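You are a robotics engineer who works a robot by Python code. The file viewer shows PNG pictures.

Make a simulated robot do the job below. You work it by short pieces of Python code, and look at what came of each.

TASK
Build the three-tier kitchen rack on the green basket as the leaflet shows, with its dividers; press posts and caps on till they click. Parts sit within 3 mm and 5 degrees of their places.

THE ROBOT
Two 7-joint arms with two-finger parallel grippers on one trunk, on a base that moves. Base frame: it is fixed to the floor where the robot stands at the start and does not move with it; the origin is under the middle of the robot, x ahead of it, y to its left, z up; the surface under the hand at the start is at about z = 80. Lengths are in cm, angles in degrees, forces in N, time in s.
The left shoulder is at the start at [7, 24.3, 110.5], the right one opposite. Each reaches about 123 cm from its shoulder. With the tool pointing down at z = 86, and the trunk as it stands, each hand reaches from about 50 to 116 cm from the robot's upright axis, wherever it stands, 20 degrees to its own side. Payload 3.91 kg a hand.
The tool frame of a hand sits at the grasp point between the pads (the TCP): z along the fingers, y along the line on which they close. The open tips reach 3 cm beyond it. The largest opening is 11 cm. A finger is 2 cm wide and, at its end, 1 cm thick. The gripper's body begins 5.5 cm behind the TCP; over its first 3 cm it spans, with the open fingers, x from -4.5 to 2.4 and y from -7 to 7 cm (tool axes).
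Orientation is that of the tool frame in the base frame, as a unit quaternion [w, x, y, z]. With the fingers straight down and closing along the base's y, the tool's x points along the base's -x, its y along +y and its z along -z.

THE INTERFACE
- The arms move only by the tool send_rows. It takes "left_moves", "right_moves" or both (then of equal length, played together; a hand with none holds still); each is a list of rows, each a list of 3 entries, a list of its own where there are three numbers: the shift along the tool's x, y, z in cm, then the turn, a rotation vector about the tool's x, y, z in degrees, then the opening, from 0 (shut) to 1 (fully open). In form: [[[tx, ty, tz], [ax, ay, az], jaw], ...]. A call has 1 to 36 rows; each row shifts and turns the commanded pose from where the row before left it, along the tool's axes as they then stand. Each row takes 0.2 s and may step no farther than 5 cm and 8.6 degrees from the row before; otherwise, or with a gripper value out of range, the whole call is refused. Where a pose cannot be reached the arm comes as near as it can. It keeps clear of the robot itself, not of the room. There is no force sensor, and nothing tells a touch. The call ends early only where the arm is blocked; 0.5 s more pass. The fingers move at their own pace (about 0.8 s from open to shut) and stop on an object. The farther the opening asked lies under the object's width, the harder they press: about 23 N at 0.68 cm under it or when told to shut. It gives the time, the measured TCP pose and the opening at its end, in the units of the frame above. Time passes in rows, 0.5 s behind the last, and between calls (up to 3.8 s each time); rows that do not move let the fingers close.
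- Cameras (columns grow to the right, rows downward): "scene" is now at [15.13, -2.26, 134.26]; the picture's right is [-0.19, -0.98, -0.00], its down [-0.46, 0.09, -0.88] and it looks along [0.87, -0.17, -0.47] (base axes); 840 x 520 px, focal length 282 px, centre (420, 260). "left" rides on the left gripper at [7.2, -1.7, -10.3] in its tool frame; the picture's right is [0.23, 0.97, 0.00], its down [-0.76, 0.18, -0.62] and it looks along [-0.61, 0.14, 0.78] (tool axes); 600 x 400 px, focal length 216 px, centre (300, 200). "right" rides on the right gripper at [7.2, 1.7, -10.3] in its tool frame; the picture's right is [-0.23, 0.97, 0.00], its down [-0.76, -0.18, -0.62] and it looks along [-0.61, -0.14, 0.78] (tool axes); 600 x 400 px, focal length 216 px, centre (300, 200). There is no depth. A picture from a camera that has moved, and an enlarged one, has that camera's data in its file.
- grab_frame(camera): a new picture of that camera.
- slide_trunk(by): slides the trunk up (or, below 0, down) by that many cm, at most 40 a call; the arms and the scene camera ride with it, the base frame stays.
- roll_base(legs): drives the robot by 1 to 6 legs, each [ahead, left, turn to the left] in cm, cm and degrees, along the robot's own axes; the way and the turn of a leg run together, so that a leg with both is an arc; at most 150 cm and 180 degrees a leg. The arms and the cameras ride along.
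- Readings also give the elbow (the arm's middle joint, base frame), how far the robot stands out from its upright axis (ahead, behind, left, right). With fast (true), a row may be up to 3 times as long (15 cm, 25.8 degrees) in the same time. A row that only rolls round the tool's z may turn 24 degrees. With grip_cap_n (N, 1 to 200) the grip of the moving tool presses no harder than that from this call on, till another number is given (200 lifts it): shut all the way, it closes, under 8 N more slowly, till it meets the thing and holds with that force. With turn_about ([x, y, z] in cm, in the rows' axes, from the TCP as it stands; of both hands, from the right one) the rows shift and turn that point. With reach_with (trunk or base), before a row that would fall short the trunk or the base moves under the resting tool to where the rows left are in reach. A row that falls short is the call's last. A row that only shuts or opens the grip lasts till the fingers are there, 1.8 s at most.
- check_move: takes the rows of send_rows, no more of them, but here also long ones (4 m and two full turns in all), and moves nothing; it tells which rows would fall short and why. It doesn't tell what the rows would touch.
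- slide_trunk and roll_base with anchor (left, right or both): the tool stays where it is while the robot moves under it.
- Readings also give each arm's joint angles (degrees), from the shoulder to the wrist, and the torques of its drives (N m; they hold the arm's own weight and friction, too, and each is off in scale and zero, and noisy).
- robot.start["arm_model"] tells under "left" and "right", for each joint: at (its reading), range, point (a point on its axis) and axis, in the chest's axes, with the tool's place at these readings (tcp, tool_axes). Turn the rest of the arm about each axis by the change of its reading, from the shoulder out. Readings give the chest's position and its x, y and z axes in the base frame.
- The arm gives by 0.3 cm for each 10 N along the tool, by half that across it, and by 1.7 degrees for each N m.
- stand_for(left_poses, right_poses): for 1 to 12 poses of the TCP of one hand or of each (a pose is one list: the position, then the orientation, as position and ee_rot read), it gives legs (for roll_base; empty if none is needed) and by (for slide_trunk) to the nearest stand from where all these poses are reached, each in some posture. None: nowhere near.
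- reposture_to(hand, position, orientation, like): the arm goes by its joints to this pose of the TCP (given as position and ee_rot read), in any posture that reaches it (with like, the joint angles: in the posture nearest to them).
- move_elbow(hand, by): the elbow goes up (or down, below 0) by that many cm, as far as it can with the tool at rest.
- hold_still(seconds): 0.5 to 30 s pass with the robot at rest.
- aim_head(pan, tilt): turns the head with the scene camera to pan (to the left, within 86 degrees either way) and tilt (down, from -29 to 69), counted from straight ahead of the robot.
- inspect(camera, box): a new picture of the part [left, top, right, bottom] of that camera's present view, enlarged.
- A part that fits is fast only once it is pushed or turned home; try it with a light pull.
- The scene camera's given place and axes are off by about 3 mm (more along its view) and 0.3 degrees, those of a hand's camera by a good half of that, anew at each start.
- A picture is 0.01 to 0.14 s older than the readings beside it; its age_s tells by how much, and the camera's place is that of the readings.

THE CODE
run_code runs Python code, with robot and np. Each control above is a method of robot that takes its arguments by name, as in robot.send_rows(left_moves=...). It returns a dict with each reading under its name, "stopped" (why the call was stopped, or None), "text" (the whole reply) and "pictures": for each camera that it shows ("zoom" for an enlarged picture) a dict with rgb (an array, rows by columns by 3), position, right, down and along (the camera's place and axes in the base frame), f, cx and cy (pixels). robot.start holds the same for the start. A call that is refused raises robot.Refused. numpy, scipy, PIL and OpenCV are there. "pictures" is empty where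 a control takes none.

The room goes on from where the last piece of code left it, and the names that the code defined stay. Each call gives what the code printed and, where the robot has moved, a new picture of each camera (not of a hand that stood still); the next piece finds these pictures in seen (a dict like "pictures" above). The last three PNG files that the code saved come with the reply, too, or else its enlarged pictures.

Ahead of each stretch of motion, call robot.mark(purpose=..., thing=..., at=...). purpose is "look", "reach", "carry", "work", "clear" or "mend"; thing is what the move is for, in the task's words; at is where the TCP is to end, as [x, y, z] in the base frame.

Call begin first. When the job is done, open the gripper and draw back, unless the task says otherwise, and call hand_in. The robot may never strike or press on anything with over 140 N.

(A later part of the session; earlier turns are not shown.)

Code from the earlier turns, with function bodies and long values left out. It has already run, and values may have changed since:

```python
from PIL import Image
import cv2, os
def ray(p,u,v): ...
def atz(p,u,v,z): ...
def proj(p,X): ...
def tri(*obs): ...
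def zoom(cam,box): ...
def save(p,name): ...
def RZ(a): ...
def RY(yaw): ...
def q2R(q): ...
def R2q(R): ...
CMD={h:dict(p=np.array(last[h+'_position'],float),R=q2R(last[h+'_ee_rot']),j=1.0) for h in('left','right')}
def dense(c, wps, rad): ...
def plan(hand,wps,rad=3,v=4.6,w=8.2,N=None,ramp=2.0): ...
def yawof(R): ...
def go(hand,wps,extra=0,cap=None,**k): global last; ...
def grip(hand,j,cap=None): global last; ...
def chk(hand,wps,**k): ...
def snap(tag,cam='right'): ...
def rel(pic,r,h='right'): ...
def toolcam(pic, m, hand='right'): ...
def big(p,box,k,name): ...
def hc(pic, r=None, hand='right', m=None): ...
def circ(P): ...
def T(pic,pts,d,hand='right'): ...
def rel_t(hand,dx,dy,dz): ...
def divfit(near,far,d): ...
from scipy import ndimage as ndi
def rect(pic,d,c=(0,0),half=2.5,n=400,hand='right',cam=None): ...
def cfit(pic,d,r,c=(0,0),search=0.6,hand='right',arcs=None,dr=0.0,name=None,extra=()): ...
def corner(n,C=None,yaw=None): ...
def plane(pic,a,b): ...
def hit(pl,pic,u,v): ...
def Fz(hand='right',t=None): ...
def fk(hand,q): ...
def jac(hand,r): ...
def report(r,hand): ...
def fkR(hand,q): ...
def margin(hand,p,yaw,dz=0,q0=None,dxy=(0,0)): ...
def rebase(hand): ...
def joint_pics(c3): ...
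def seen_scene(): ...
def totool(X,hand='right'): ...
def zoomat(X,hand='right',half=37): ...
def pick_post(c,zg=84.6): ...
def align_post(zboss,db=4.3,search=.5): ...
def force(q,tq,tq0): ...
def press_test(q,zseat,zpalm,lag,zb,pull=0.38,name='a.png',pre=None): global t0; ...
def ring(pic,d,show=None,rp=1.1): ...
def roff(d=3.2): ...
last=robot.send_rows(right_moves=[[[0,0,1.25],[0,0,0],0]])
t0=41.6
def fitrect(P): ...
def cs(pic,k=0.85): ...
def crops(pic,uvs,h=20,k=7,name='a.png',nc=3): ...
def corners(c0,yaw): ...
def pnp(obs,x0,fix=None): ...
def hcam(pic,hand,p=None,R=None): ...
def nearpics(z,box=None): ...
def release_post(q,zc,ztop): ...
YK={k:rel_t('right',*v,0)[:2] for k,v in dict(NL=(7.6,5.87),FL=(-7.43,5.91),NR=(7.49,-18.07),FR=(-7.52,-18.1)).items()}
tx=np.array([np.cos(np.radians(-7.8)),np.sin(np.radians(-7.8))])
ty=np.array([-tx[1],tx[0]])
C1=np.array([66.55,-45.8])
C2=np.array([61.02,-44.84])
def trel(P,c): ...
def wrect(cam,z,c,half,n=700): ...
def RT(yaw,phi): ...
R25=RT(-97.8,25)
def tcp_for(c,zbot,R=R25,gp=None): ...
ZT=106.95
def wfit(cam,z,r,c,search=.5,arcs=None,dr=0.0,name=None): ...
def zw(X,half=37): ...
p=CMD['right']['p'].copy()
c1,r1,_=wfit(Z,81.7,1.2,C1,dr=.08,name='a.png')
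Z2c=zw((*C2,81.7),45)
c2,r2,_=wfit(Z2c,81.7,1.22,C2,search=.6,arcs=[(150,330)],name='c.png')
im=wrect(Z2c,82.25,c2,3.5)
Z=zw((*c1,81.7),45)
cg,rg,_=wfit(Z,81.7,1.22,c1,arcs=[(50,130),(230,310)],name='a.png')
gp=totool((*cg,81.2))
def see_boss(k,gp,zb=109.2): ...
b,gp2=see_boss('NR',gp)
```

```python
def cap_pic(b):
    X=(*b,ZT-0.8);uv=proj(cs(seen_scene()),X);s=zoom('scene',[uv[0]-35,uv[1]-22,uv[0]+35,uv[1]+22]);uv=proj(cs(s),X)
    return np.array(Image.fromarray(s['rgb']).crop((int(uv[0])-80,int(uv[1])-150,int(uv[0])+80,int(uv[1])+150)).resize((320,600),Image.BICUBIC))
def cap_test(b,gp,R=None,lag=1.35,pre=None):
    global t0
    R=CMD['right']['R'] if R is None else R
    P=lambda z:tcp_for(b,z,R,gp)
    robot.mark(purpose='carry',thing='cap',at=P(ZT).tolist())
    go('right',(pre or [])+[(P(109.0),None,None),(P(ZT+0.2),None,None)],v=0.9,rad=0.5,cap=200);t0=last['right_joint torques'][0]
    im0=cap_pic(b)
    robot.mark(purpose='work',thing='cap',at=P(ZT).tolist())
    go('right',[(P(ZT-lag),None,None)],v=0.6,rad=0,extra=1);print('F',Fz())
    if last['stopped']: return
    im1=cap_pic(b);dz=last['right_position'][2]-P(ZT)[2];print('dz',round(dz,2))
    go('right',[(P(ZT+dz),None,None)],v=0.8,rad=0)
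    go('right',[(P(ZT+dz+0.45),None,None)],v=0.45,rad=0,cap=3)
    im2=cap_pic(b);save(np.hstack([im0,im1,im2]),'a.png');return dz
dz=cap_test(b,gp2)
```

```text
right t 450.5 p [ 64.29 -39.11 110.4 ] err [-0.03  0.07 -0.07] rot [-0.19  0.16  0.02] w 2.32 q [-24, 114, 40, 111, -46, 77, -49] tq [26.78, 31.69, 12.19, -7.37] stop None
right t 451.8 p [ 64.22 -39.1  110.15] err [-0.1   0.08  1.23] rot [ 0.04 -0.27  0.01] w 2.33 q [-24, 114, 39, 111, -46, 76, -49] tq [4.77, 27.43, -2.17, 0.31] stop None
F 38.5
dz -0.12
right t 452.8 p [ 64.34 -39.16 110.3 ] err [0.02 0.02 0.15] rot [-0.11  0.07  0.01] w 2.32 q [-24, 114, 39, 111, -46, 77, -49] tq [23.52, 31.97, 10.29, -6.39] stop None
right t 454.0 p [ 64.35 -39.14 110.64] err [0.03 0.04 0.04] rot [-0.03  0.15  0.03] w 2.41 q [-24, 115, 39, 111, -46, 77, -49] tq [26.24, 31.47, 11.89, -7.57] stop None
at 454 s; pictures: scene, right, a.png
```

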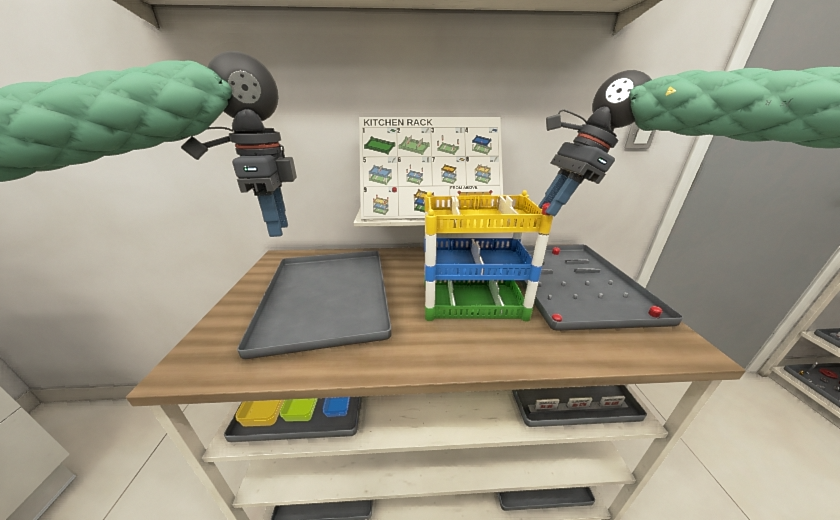

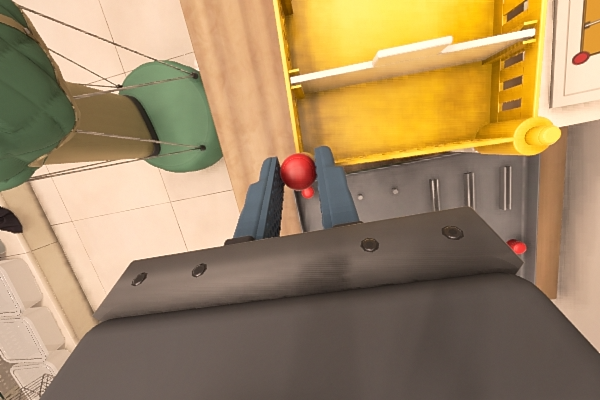

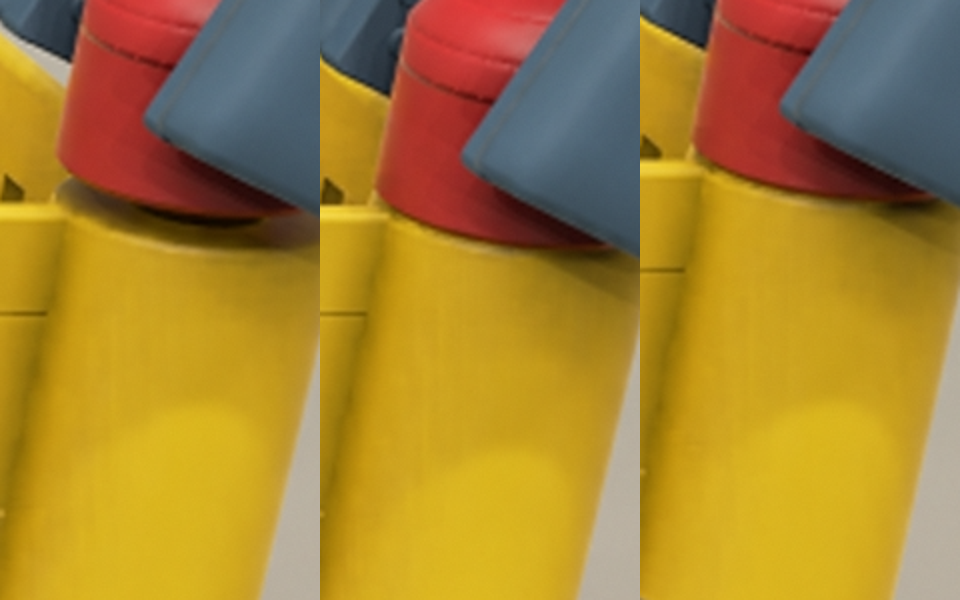

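```python
def release_cap(b,gp,dz):
    P=lambda z:tcp_for(b,z,CMD['right']['R'],gp)
    robot.mark(purpose='clear',thing='cap',at=P(109.5).tolist())
    go('right',[(P(ZT+dz+0.08),None,None)],v=0.5,rad=0)
    grip('right',0.32,cap=200)
YK['NR']=b.copy()
release_cap(b,gp2,dz)
C2=np.array([61.1,-44.6])
robot.mark(purpose='reach',thing='cap',at=tcp_for(C2,80.3).tolist())
go('right',[(tcp_for(b-1.0*ty,109.3,gp=gp2),None,None),(tcp_for(C2-2.5*ty,109.3),None,.3),(tcp_for(C2-2.5*ty+.3*tx,90),None,.3),(tcp_for(C2-2.0*ty+.3*tx,83.3),None,.3)],rad=2)
Z2c=zw((*(C2-0.8*tx),81.7),50);c2,r2,_=wfit(Z2c,81.7,1.22,C2,search=.6,name='a.png');print('C2',c2)
im=wrect(Z2c,82.3,c2,3.5)
for k in range(50,700,100): im[k,::4]=255;im[::4,k]=255
save(im,'c.png');save(zoom('scene',[525,280,585,335]),'b.png')
```

```text
right t 454.8 p [ 64.26 -39.1  110.23] err [-0.06  0.08  0.  ] rot [ 0.15  0.15 -0.06] w 2.41 q [-24, 114, 39, 111, -46, 76, -49] tq [24.66, 31.77, 13.24, -7.16] stop None
right t 455.6 p [ 64.37 -39.13 110.21] err [ 0.05  0.05 -0.02] rot [ 0.15  0.15 -0.06] w 3.47 q [-24, 114, 39, 111, -46, 76, -49] tq [24.6, 29.84, 11.28, -8.26] stop None
right t 458.0 p [ 61.05 -47.5   86.52] err [ 0.05  0.02 -0.07] rot [-0.19  0.16  0.02] w 3.39 q [-29, 99, 26, 117, -64, 69, -56] tq [21.55, 32.66, 13.04, -0.37] stop None
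C2 [ 60.99 -44.61]
at 458 s; pictures: scene, right, a.png, c.png, b.png
```

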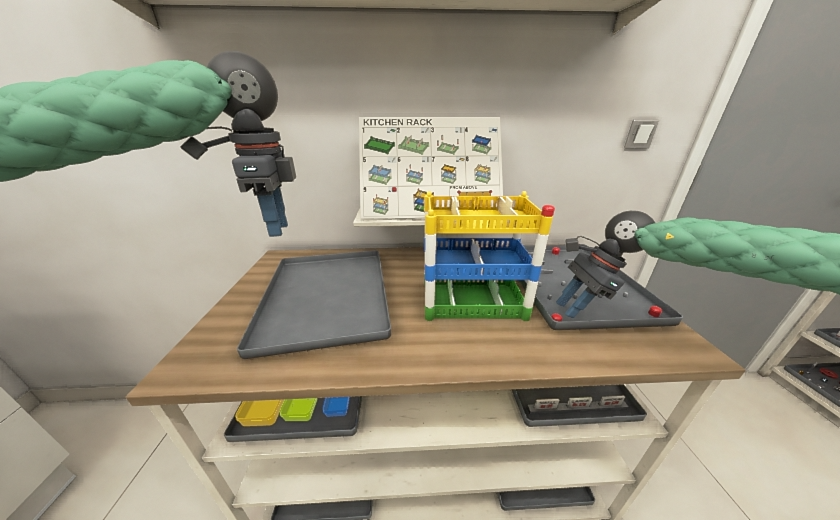

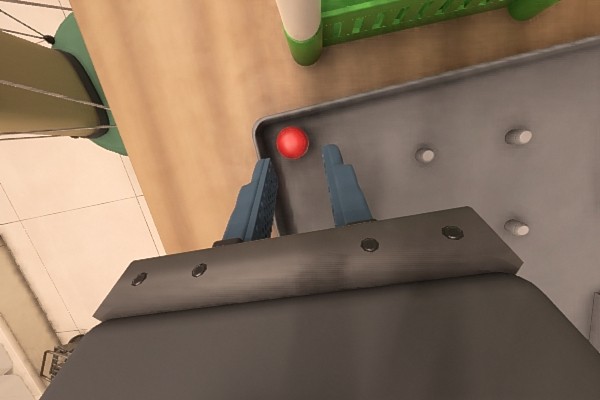

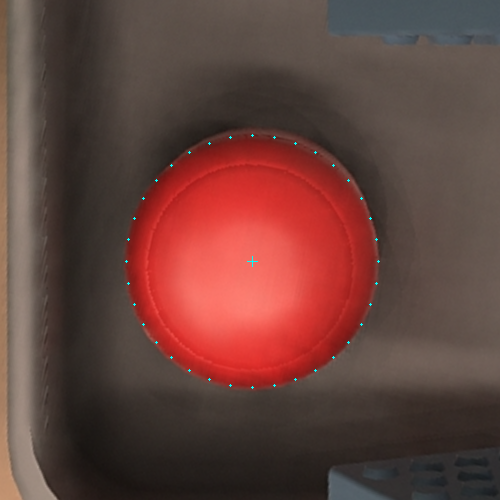

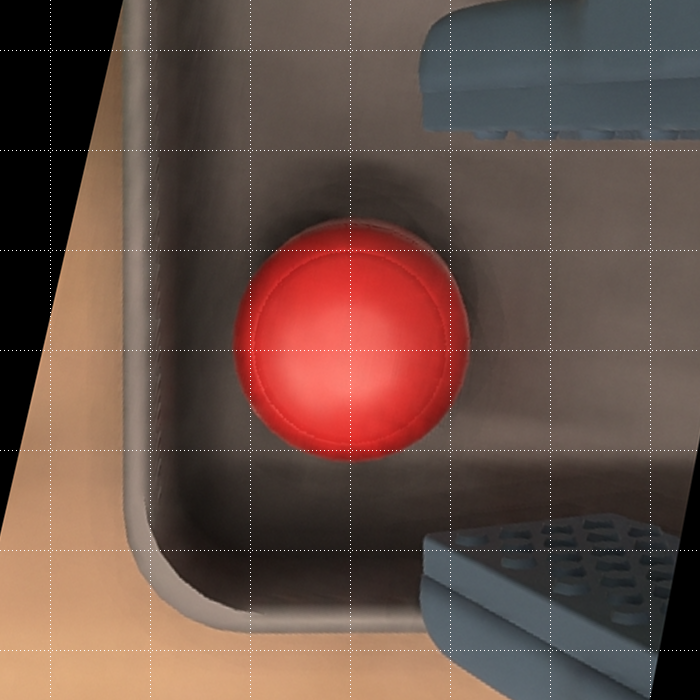

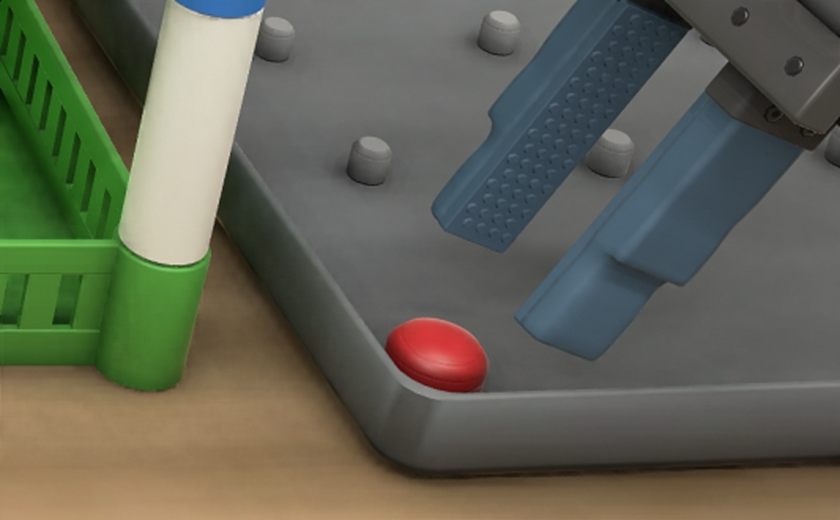

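```python
cA=c2+0.56*tx
go('right',[(tcp_for(cA-2.1*ty,82.8),None,.3),(tcp_for(cA-2.0*ty,80.36),None,.3),(tcp_for(cA+0.05*ty,80.34),None,.3)],v=1.0,rad=0.8)
Z=zw((*c2,81.7),50);cg,rg,_=wfit(Z,81.7,1.22,c2,arcs=[(50,130),(230,310)],name='c.png');print('before shut',cg,trel(cg,c2))
save(zoom('scene',[530,290,590,335]),'b.png')
if not last['stopped'] and abs(trel(cg,c2)[1])<0.45:
    grip('right',0,cap=200)
    Z=zw((*cA,81.7),45);cg,rg,_=wfit(Z,81.7,1.22,cA,arcs=[(50,130),(230,310)],name='a.png');print(cg,rg);gp=totool((*cg,81.2));print(gp)
```

```text
right t 459.7 p [ 61.43 -45.41  83.51] err [ 0.01  0.12 -0.12] rot [-0.29  0.1  -0.07] w 3.39 q [-33, 101, 26, 118, -65, 64, -56] tq [23.24, 31.86, 11.78, -1.35] stop None
before shut [ 61.12 -44.64] [ 0.14 -0.01]
right t 460.5 p [ 61.47 -45.46  83.51] err [ 0.05  0.07 -0.12] rot [-0.17  0.35 -0.1 ] w 2.31 q [-33, 101, 26, 118, -64, 64, -56] tq [22.47, 32.17, 11.83, -0.95] stop None
[ 61.49 -44.65] 1.22
[-0.23 -0.05  2.58]
at 461 s; pictures: scene, right, c.png, b.png, a.png
```

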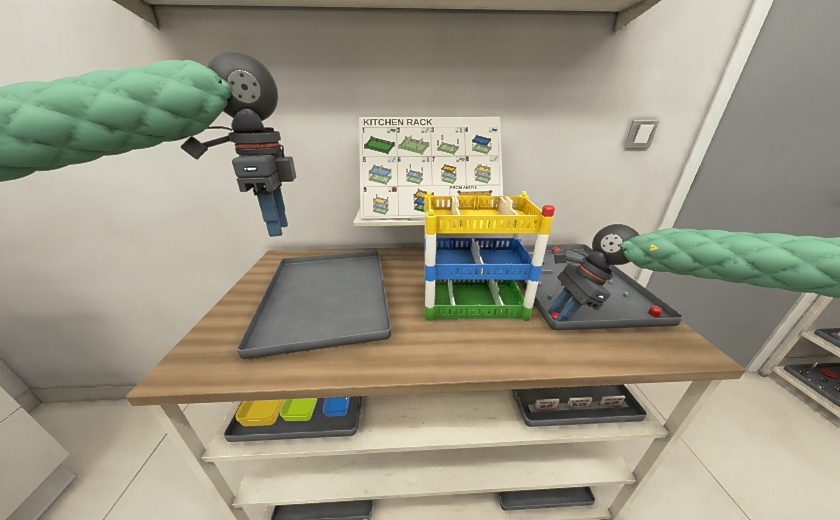

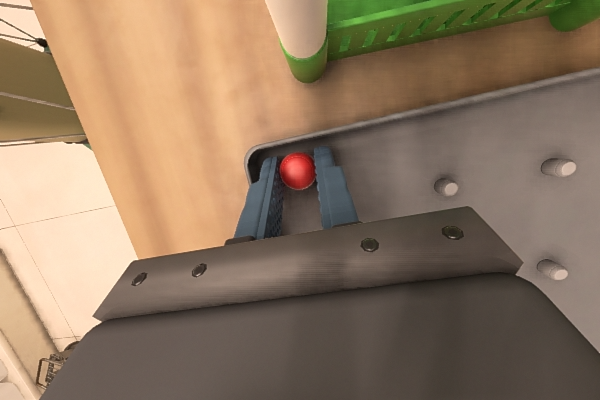

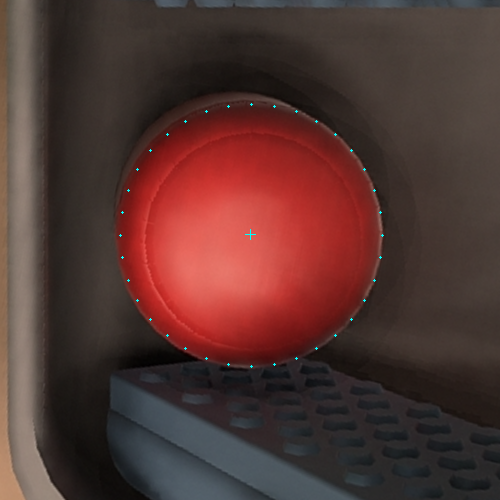

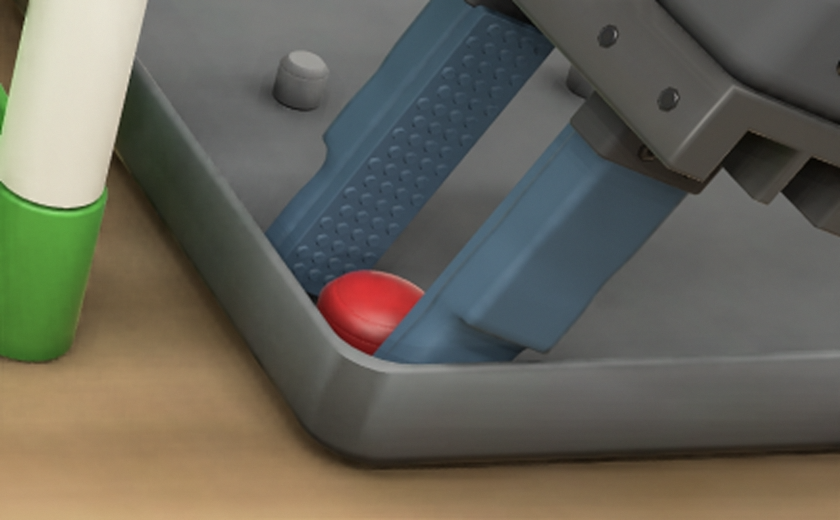

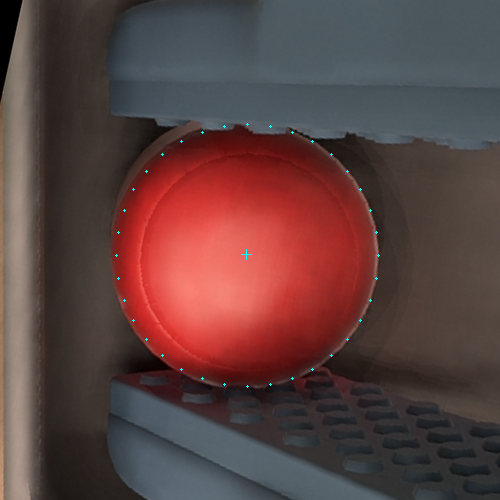

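```python
robot.mark(purpose='carry',thing='cap',at=tcp_for(YK['NL'],ZT,gp=gp).tolist())
go('right',[(tcp_for(cg-.3*ty,84,gp=gp),None,None),(tcp_for(cg-1.5*ty,92,gp=gp),None,None),(tcp_for(cg-1.5*ty,110.8,gp=gp),None,None),(tcp_for(YK['NL']-8*ty,110.6,gp=gp),None,None),(tcp_for(YK['NL']-3*ty,109.2,gp=gp),None,None)],rad=2)
b,gp2=see_boss('NL',gp);print(gp2)
```

```text
right t 464.6 p [ 68.49 -18.54 112.39] err [ 0.16  0.04 -0.14] rot [-0.18  0.32  0.06] w 2.31 q [-32, 135, 47, 110, -38, 62, -40] tq [32.79, 17.89, 10.11, -10.43] stop None
boss [ 68.81 -14.67] 1.21 cap [ 68.45 -17.68] expected [ 68.4 -17.7 110.1]
[-0.21 -0.01  2.59]
at 465 s; pictures: scene, right, a.png, b.png
```

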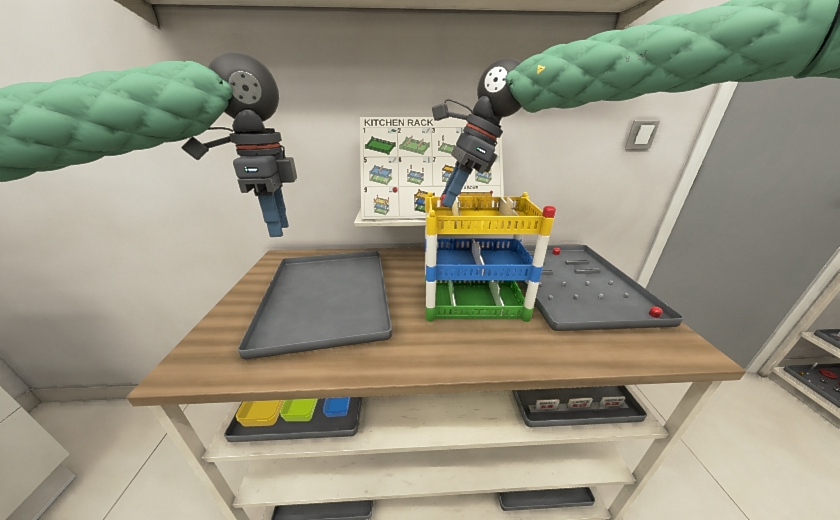

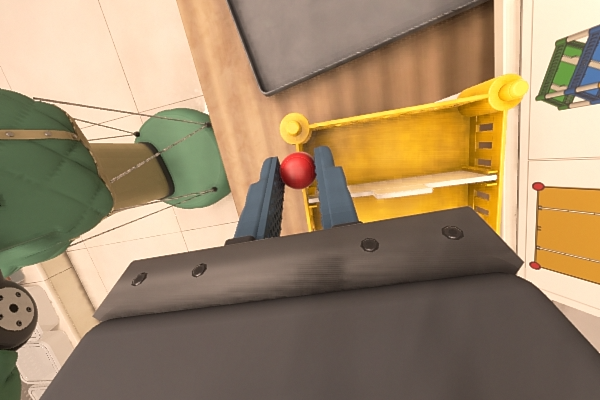

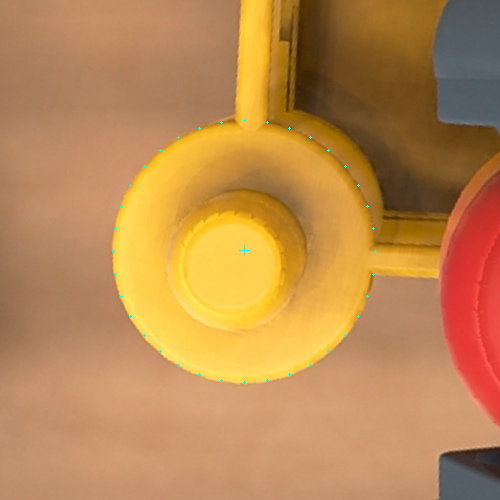

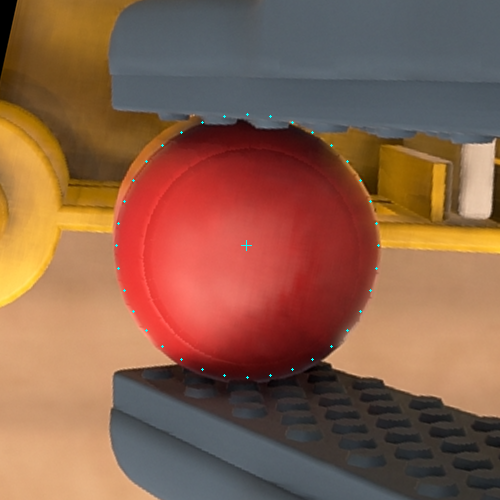

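```python
YK['NL']=b.copy()
dz=cap_test(b,gp2)
```

```text
right t 466.7 p [ 68.71 -15.54 110.5 ] err [0.01 0.03 0.02] rot [-0.19  0.16  0.02] w 2.31 q [-33, 137, 47, 111, -38, 59, -39] tq [34.72, 15.23, 10.61, -9.84] stop None
right t 468.0 p [ 68.84 -15.51 109.97] err [0.14 0.06 1.04] rot [ 0.29 -0.35 -0.08] w 2.32 q [-34, 137, 47, 111, -39, 58, -39] tq [13.13, 18.65, -3.08, 1.2] stop None
F 34.9
dz -0.31
right t 468.8 p [ 68.87 -15.49 110.  ] err [0.17 0.08 0.03] rot [ 0.06  0.08 -0.07] w 2.32 q [-34, 137, 47, 111, -39, 58, -38] tq [30.18, 17.58, 8.04, -8.23] stop None
right t 469.8 p [ 68.8  -15.54 110.25] err [ 0.1   0.03 -0.17] rot [ 0.07  0.24 -0.04] w 2.37 q [-34, 137, 47, 111, -39, 59, -38] tq [34.41, 15.6, 10.1, -10.12] stop None
at 470 s; pictures: scene, right, a.png
```

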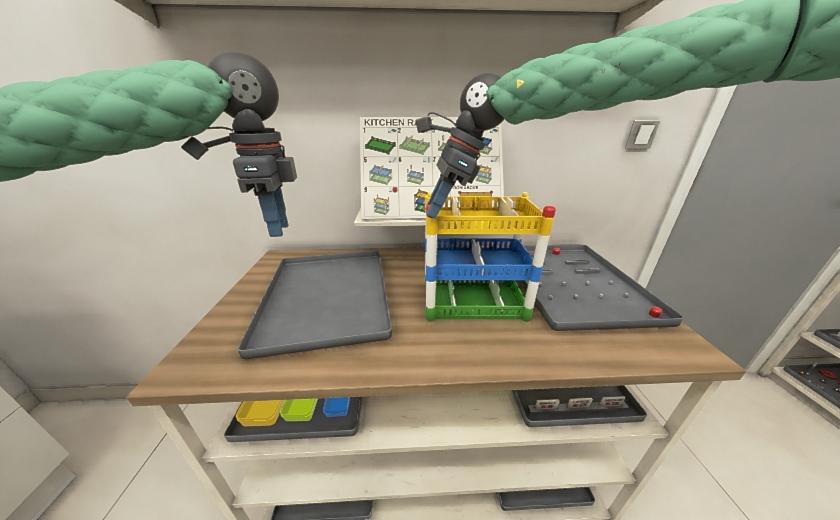

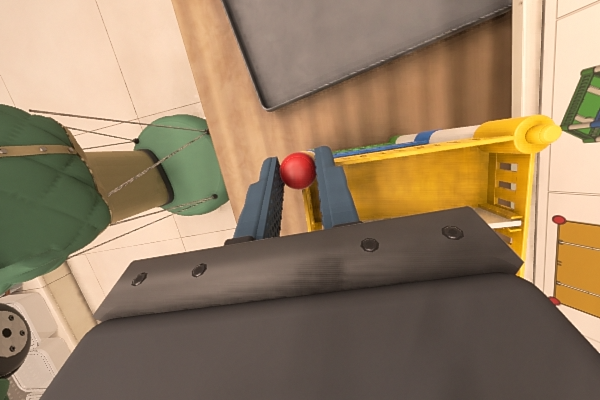

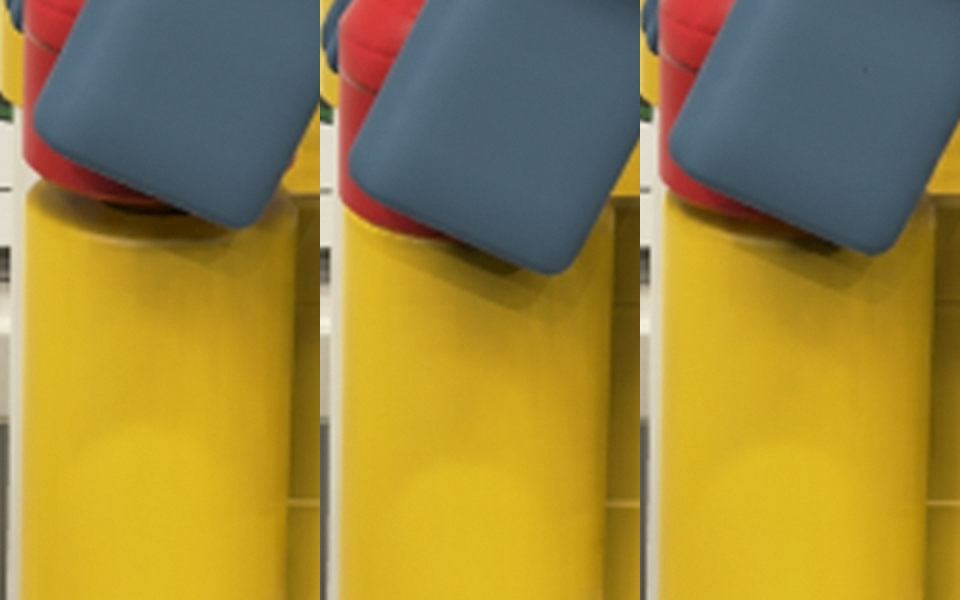

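```python
robot.mark(purpose='mend',thing='cap',at=tcp_for(YK['FL'],ZT,gp=gp2).tolist())
w=[(tcp_for(b,109.5,gp=gp2),None,None),(tcp_for(YK['FL']-3*ty,109.3,gp=gp2),None,None)]
go('right',w,rad=0.6,cap=200,v=3.5)
b,gp2=see_boss('FL',gp2);print(gp2)
```

```text
right t 471.8 p [ 83.01 -21.57 112.61] err [-0.03 -0.08 -0.02] rot [ 0.    0.32 -0.02] w 2.32 q [-42, 141, 49, 89, -35, 68, -51] tq [43.57, 14.23, 10.16, -9.75] stop None
boss [ 83.65 -17.35] 1.21 cap [ 83.17 -20.59] expected [ 83.15 -20.59 110.2 ]
[-0.21  0.    2.59]
at 472 s; pictures: scene, right, a.png, b.png
```

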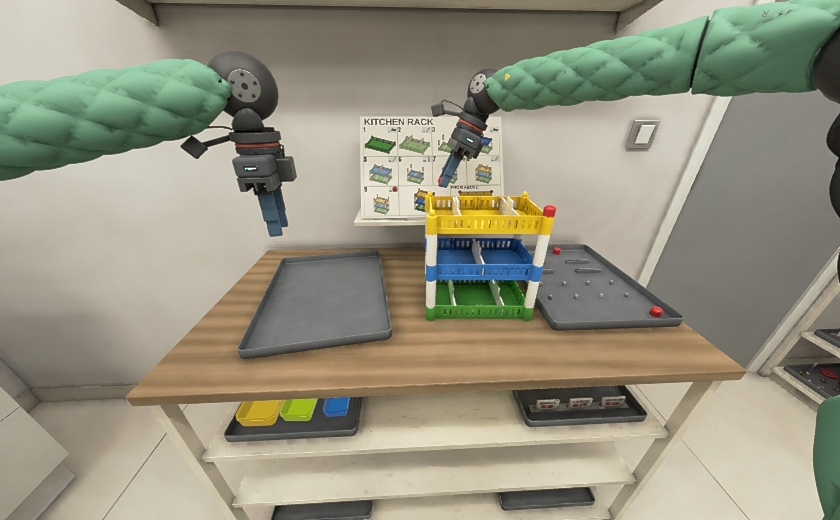

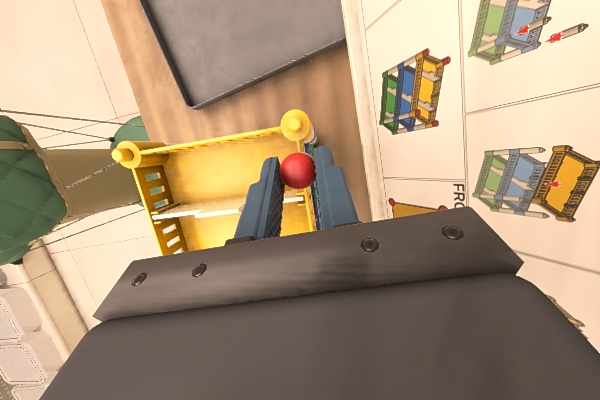

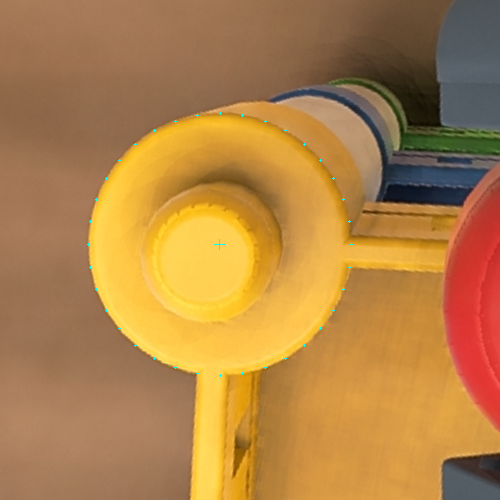

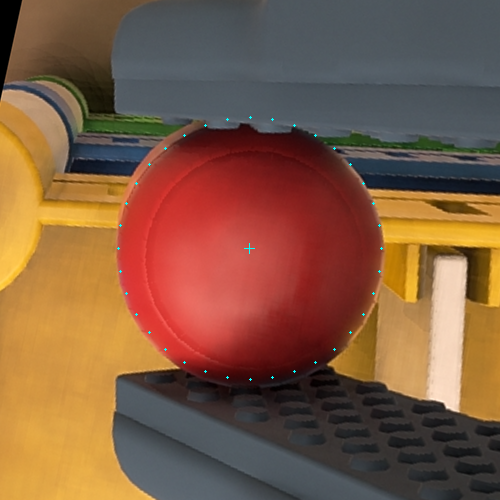

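```python
def cap_test(b,gp,R=None,lag=1.45,pre=None,pull=0.55):
    global t0
    R=CMD['right']['R'] if R is None else R
    P=lambda z:tcp_for(b,z,R,gp)
    go('right',(pre or [])+[(P(109.0),None,None),(P(ZT+0.1),None,None)],v=0.9,rad=0.5,cap=200);t0=last['right_joint torques'][0]
    im0=cap_pic(b)
    robot.mark(purpose='work',thing='cap',at=P(ZT).tolist())
    go('right',[(P(ZT-lag),None,None)],v=0.6,rad=0,extra=1);print('F',Fz())
    if last['stopped']: return
    im1=cap_pic(b);dz=last['right_position'][2]-P(ZT)[2];print('dz',round(dz,2))
    go('right',[(P(ZT+dz),None,None)],v=0.8,rad=0)
    go('right',[(P(ZT+dz+pull),None,None)],v=0.5,rad=0,cap=3)
    im2=cap_pic(b);save(np.hstack([im0,im1,im2]),'a.png');return dz
YK['FL']=b.copy()
dz=cap_test(b,gp2,lag=1.65)
```

```text
right t 473.6 p [ 83.61 -18.14 111.2 ] err [0.09 0.11 0.82] rot [ 0.2  -0.25 -0.14] w 2.32 q [-44, 143, 50, 90, -36, 65, -50] tq [28.91, 12.28, 3.75, -2.44] stop None
right t 474.9 p [ 83.53 -18.17 110.  ] err [0.01 0.08 1.37] rot [ 0.87 -0.26 -0.3 ] w 2.31 q [-45, 143, 49, 90, -36, 64, -50] tq [20.38, 16.69, -1.71, 0.43] stop None
F 11.1
dz -0.28
right t 475.9 p [ 83.56 -18.16 110.05] err [0.04 0.09 0.05] rot [ 0.32  0.16 -0.14] w 2.3 q [-44, 143, 49, 90, -36, 64, -50] tq [41.79, 13.05, 9.32, -8.32] stop None
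right t 476.9 p [ 83.75 -18.1  110.35] err [ 0.23  0.15 -0.2 ] rot [-0.33  0.36 -0.1 ] w 2.35 q [-44, 144, 49, 90, -36, 65, -50] tq [45.19, 13.29, 11.68, -9.64] stop None
at 477 s; pictures: scene, right, a.png
```

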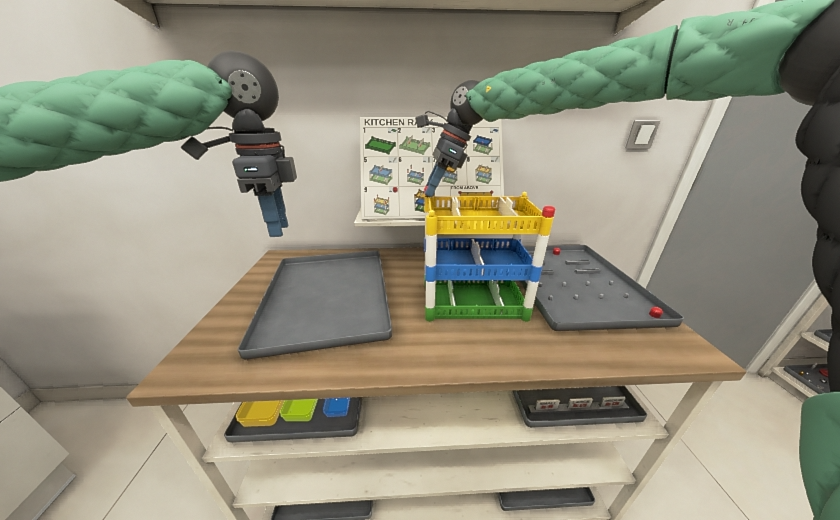

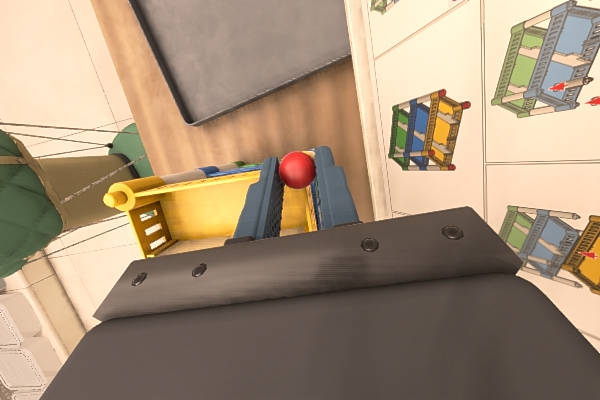

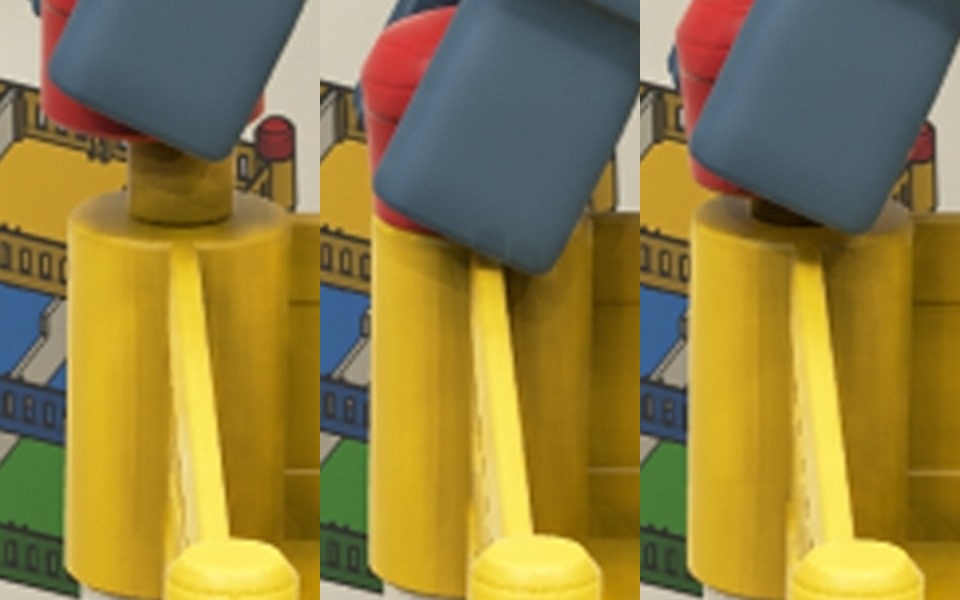

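```python
X=(*b,ZT+0.5);uv=proj(cs(seen_scene()),X);s=zoom('scene',[uv[0]-35,uv[1]-22,uv[0]+35,uv[1]+22]);uv=proj(cs(s),X);print(uv)
big(s,(int(uv[0])-100,int(uv[1])-110,int(uv[0])+100,int(uv[1])+90),4,'c.png')
c_=CMD['right'];cap=(c_['p']+c_['R']@gp2)
Z=zw((*cap[:2],cap[2]+.5),37);cc,_,_=wfit(Z,cap[2]+.5,1.22,cap[:2],arcs=[(50,130),(230,310)],name='b.png');print(cc,cap,trel(cc,cap[:2]))
save(zoom('left',[330,190,600,400]),'a.png')
```

```text
[424.59 261.55]
[ 83.58 -17.29] [ 83.65 -17.35 108.12] [-0.07  0.05]
at 477 s; pictures: c.png, b.png, a.png
```

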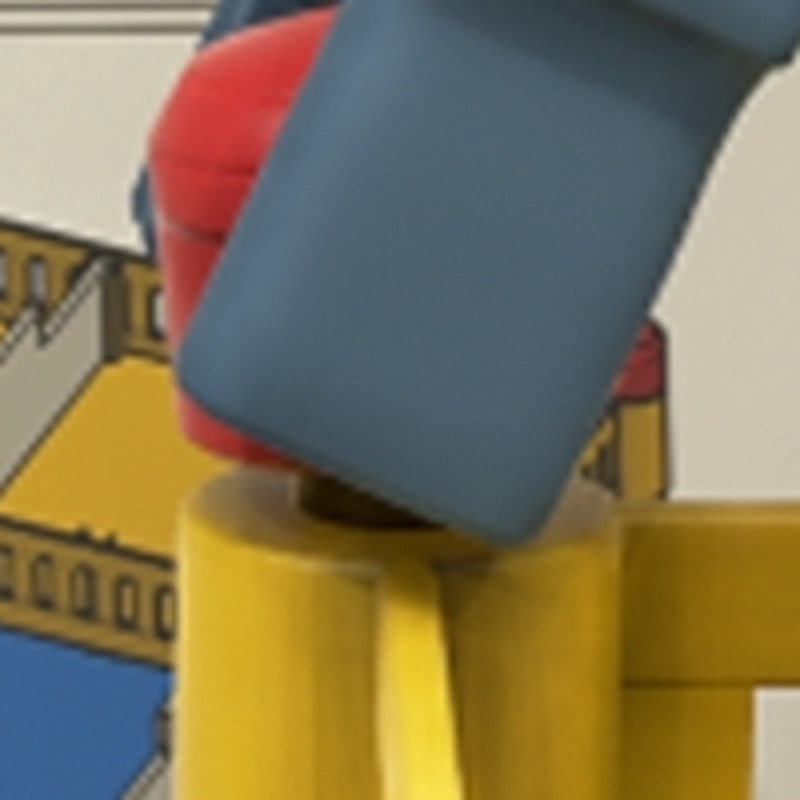

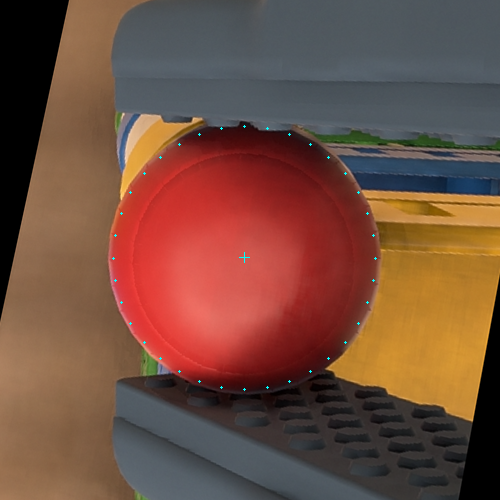

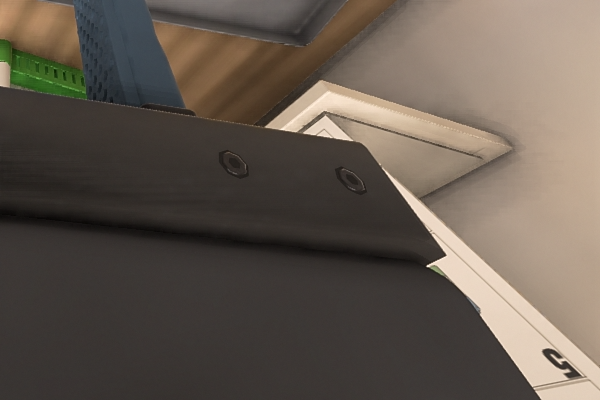

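```python
robot.mark(purpose='mend',thing='cap',at=[83.5,-18.4,110.25])
grip('right',0.3,cap=200)
p=CMD['right']['p'].copy();print(p)
go('right',[((p[0]-0.05,p[1]-0.2,110.25),None,None)],v=0.5,rad=0)
imA=cap_pic(b)
grip('right',0)
imB=cap_pic(b);save(np.hstack([imA,imB]),'a.png')
c_=CMD['right'];Z=zw((*b,108.2),37);cc,_,_=wfit(Z,108.25,1.22,b,arcs=[(50,130),(230,310)],name='b.png');gp3=totool((*cc,107.75));print(cc,gp3)
```

```text
right t 477.7 p [ 83.78 -18.09 110.31] err [ 0.26  0.16 -0.24] rot [-0.25  0.44 -0.08] w 3.24 q [-44, 144, 49, 90, -36, 65, -50] tq [45.32, 10.75, 10.76, -9.07] stop None
[ 83.52 -18.25 110.55]
right t 478.6 p [ 83.69 -18.38 110.13] err [ 0.22  0.07 -0.12] rot [-0.25  0.44 -0.08] w 3.24 q [-44, 143, 49, 90, -36, 65, -50] tq [43.7, 11.59, 11.24, -9.3] stop None
right t 479.4 p [ 83.61 -18.32 110.1 ] err [ 0.14  0.13 -0.15] rot [-0.28 -0.04 -0.19] w 2.3 q [-44, 143, 49, 90, -36, 65, -50] tq [44.42, 14.14, 11.37, -9.33] stop None
[ 83.52 -17.52] [-0.22 -0.08  2.66]
at 479 s; pictures: scene, a.png, b.png
```

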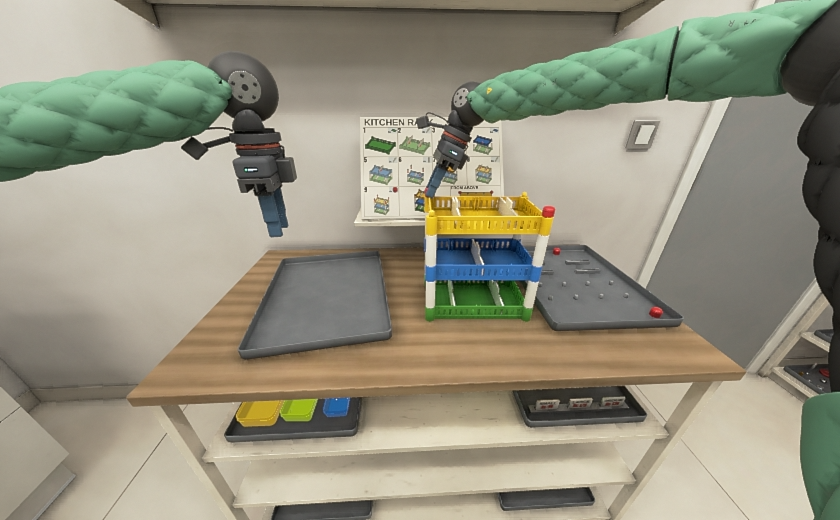

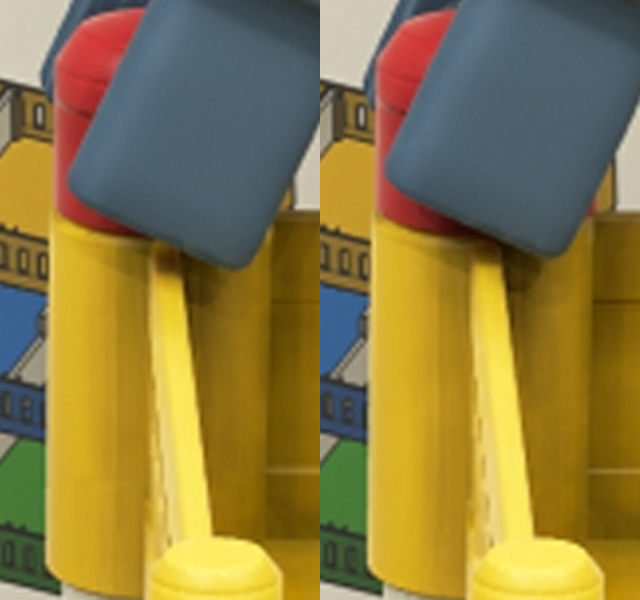

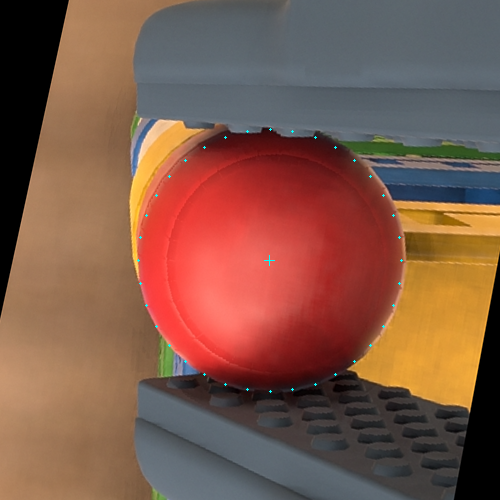

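```python
def press_here(b,lag,pull=0.6):
    global t0
    p=CMD['right']['p'].copy();z0=last['right_position'][2];t0=last['right_joint torques'][0]
    im0=cap_pic(b)
    robot.mark(purpose='work',thing='cap',at=[p[0],p[1],z0])
    go('right',[((p[0],p[1],z0-lag),None,None)],v=0.6,rad=0,extra=1);print('F',Fz())
    if last['stopped']: return
    im1=cap_pic(b);zc=last['right_position'][2]
    go('right',[((p[0],p[1],zc),None,None)],v=0.8,rad=0)
    go('right',[((p[0],p[1],zc+pull),None,None)],v=0.5,rad=0,cap=3)
    im2=cap_pic(b);save(np.hstack([im0,im1,im2]),'a.png');return zc
zc=press_here(b,1.65)
```

```text
right t 480.9 p [ 83.47 -18.33 109.82] err [-0.    0.12  1.37] rot [ 0.87 -0.29 -0.14] w 2.3 q [-45, 143, 49, 90, -36, 64, -50] tq [18.72, 12.1, -4.84, 0.93] stop None
F 33.6
right t 481.9 p [ 83.67 -18.43 109.86] err [0.2  0.02 0.04] rot [ 0.23  0.26 -0.19] w 2.3 q [-44, 143, 49, 90, -36, 64, -50] tq [39.46, 13.74, 8.45, -8.35] stop None
right t 482.9 p [ 83.52 -18.42 110.23] err [ 0.05  0.03 -0.19] rot [-0.33  0.36 -0.1 ] w 2.38 q [-44, 144, 49, 90, -36, 65, -50] tq [43.85, 12.25, 9.98, -10.7] stop None
at 483 s; pictures: scene, a.png
```

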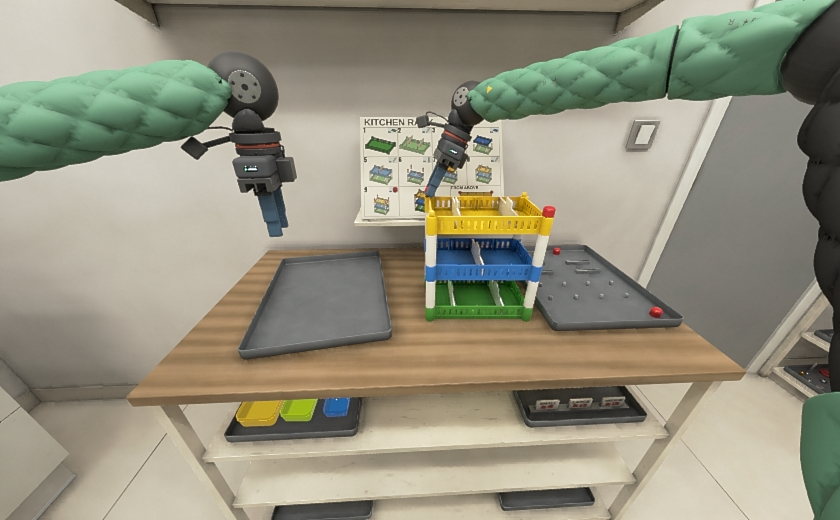

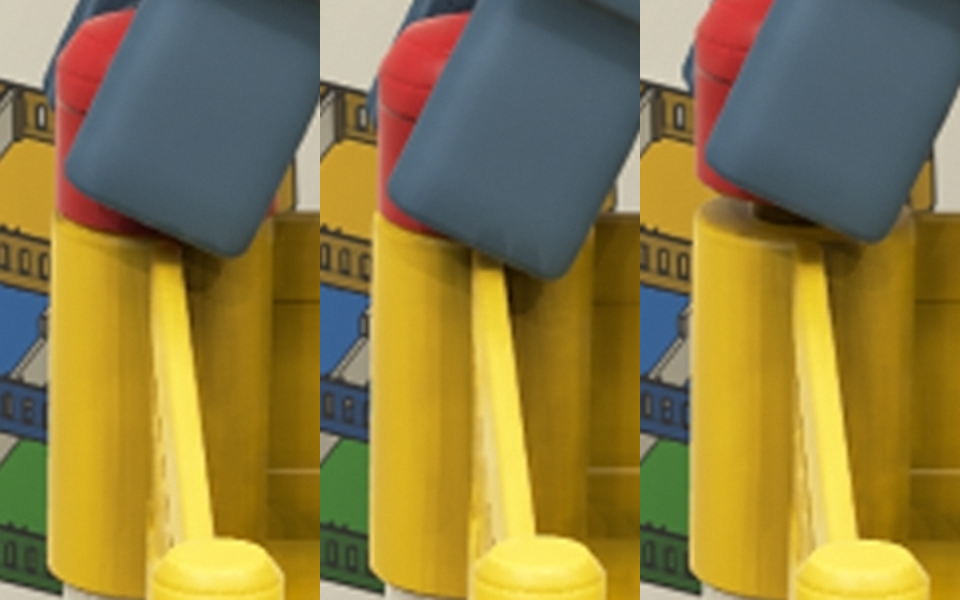

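```python
robot.mark(purpose='mend',thing='cap',at=tcp_for(YK['FR'],ZT).tolist())
grip('right',0.29,cap=200);grip('right',0)
imB=cap_pic(b);save(imB,'c.png')
zb=106.88
cap=CMD['right']['p']+CMD['right']['R']@gp3
Z=zw((*b,108.2),37);cc,_,_=wfit(Z,zb+1.4-(last['right_position'][2]-CMD['right']['p'][2]),1.22,b,arcs=[(50,130),(230,310)])
gp=totool((*cc,zb+0.9-(last['right_position'][2]-CMD['right']['p'][2])));print(gp)
R56=RT(-56.2,25);u56=np.array([R56[0,0],R56[1,0]]);u56/=np.linalg.norm(u56)
w=[(tcp_for(cc,110.0,gp=gp),None,None),(tcp_for(YK['FR']+[0,4],110.3,R56,gp),R56,None),(tcp_for(YK['FR']-2.7*u56,109.2,R56,gp),R56,None)]
rows,e=plan('right',w,rad=1.0);r=robot.check_move(right_moves=rows);print(r['text'])
if 'every row' in r['text']:
    go('right',w,rad=1.0)
    def see_boss(k,gp):
        c_=CMD['right'];cap=(c_['p']+c_['R']@gp);a0=-np.degrees(np.arctan2(c_['R'][1,0],c_['R'][0,0]))-7.8
        Z=zw((*YK[k],106.9),45);b,rb,_=wfit(Z,106.9,1.2,YK[k],dr=.04,name='a.png')
        Z=zw((*cap[:2],cap[2]+.5),45);cc,_,_=wfit(Z,cap[2]+.5,1.22,cap[:2],arcs=[(a0-40,a0+40),(a0+140,a0+220)],name='b.png')
        print('boss',b,rb,'cap',cc,'expected',cap);return b,totool((*cc,cap[2]))
    b,gp2=see_boss('FR',gp);print(gp2)
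```

```text
right t 483.7 p [ 83.54 -18.43 110.18] err [ 0.07  0.02 -0.24] rot [-0.37  0.03 -0.09] w 3.18 q [-44, 143, 50, 90, -37, 65, -49] tq [43.25, 12.59, 11.6, -9.87] stop None
right t 484.3 p [ 83.47 -18.38 110.23] err [-0.    0.07 -0.19] rot [-0.37  0.03 -0.09] w 2.33 q [-44, 143, 50, 90, -37, 65, -49] tq [43.77, 10.97, 11.06, -9.87] stop None
[-0.19 -0.03  2.62]
every row is in reach
right t 487.3 p [ 80.97 -44.13 112.45] err [-0.04  0.06 -0.1 ] rot [ 0.01  0.17 -0.36] w 2.33 q [-48, 130, 53, 76, -40, 100, -102] tq [43.33, 20.03, 13.06, -6.17] stop None
boss [ 79.21 -41.04] 1.21 cap [ 80.47 -43.44] expected [ 80.47 -43.43 110.1 ]
[-0.2  -0.04  2.61]
at 487 s; pictures: scene, right, c.png, a.png, b.png
```

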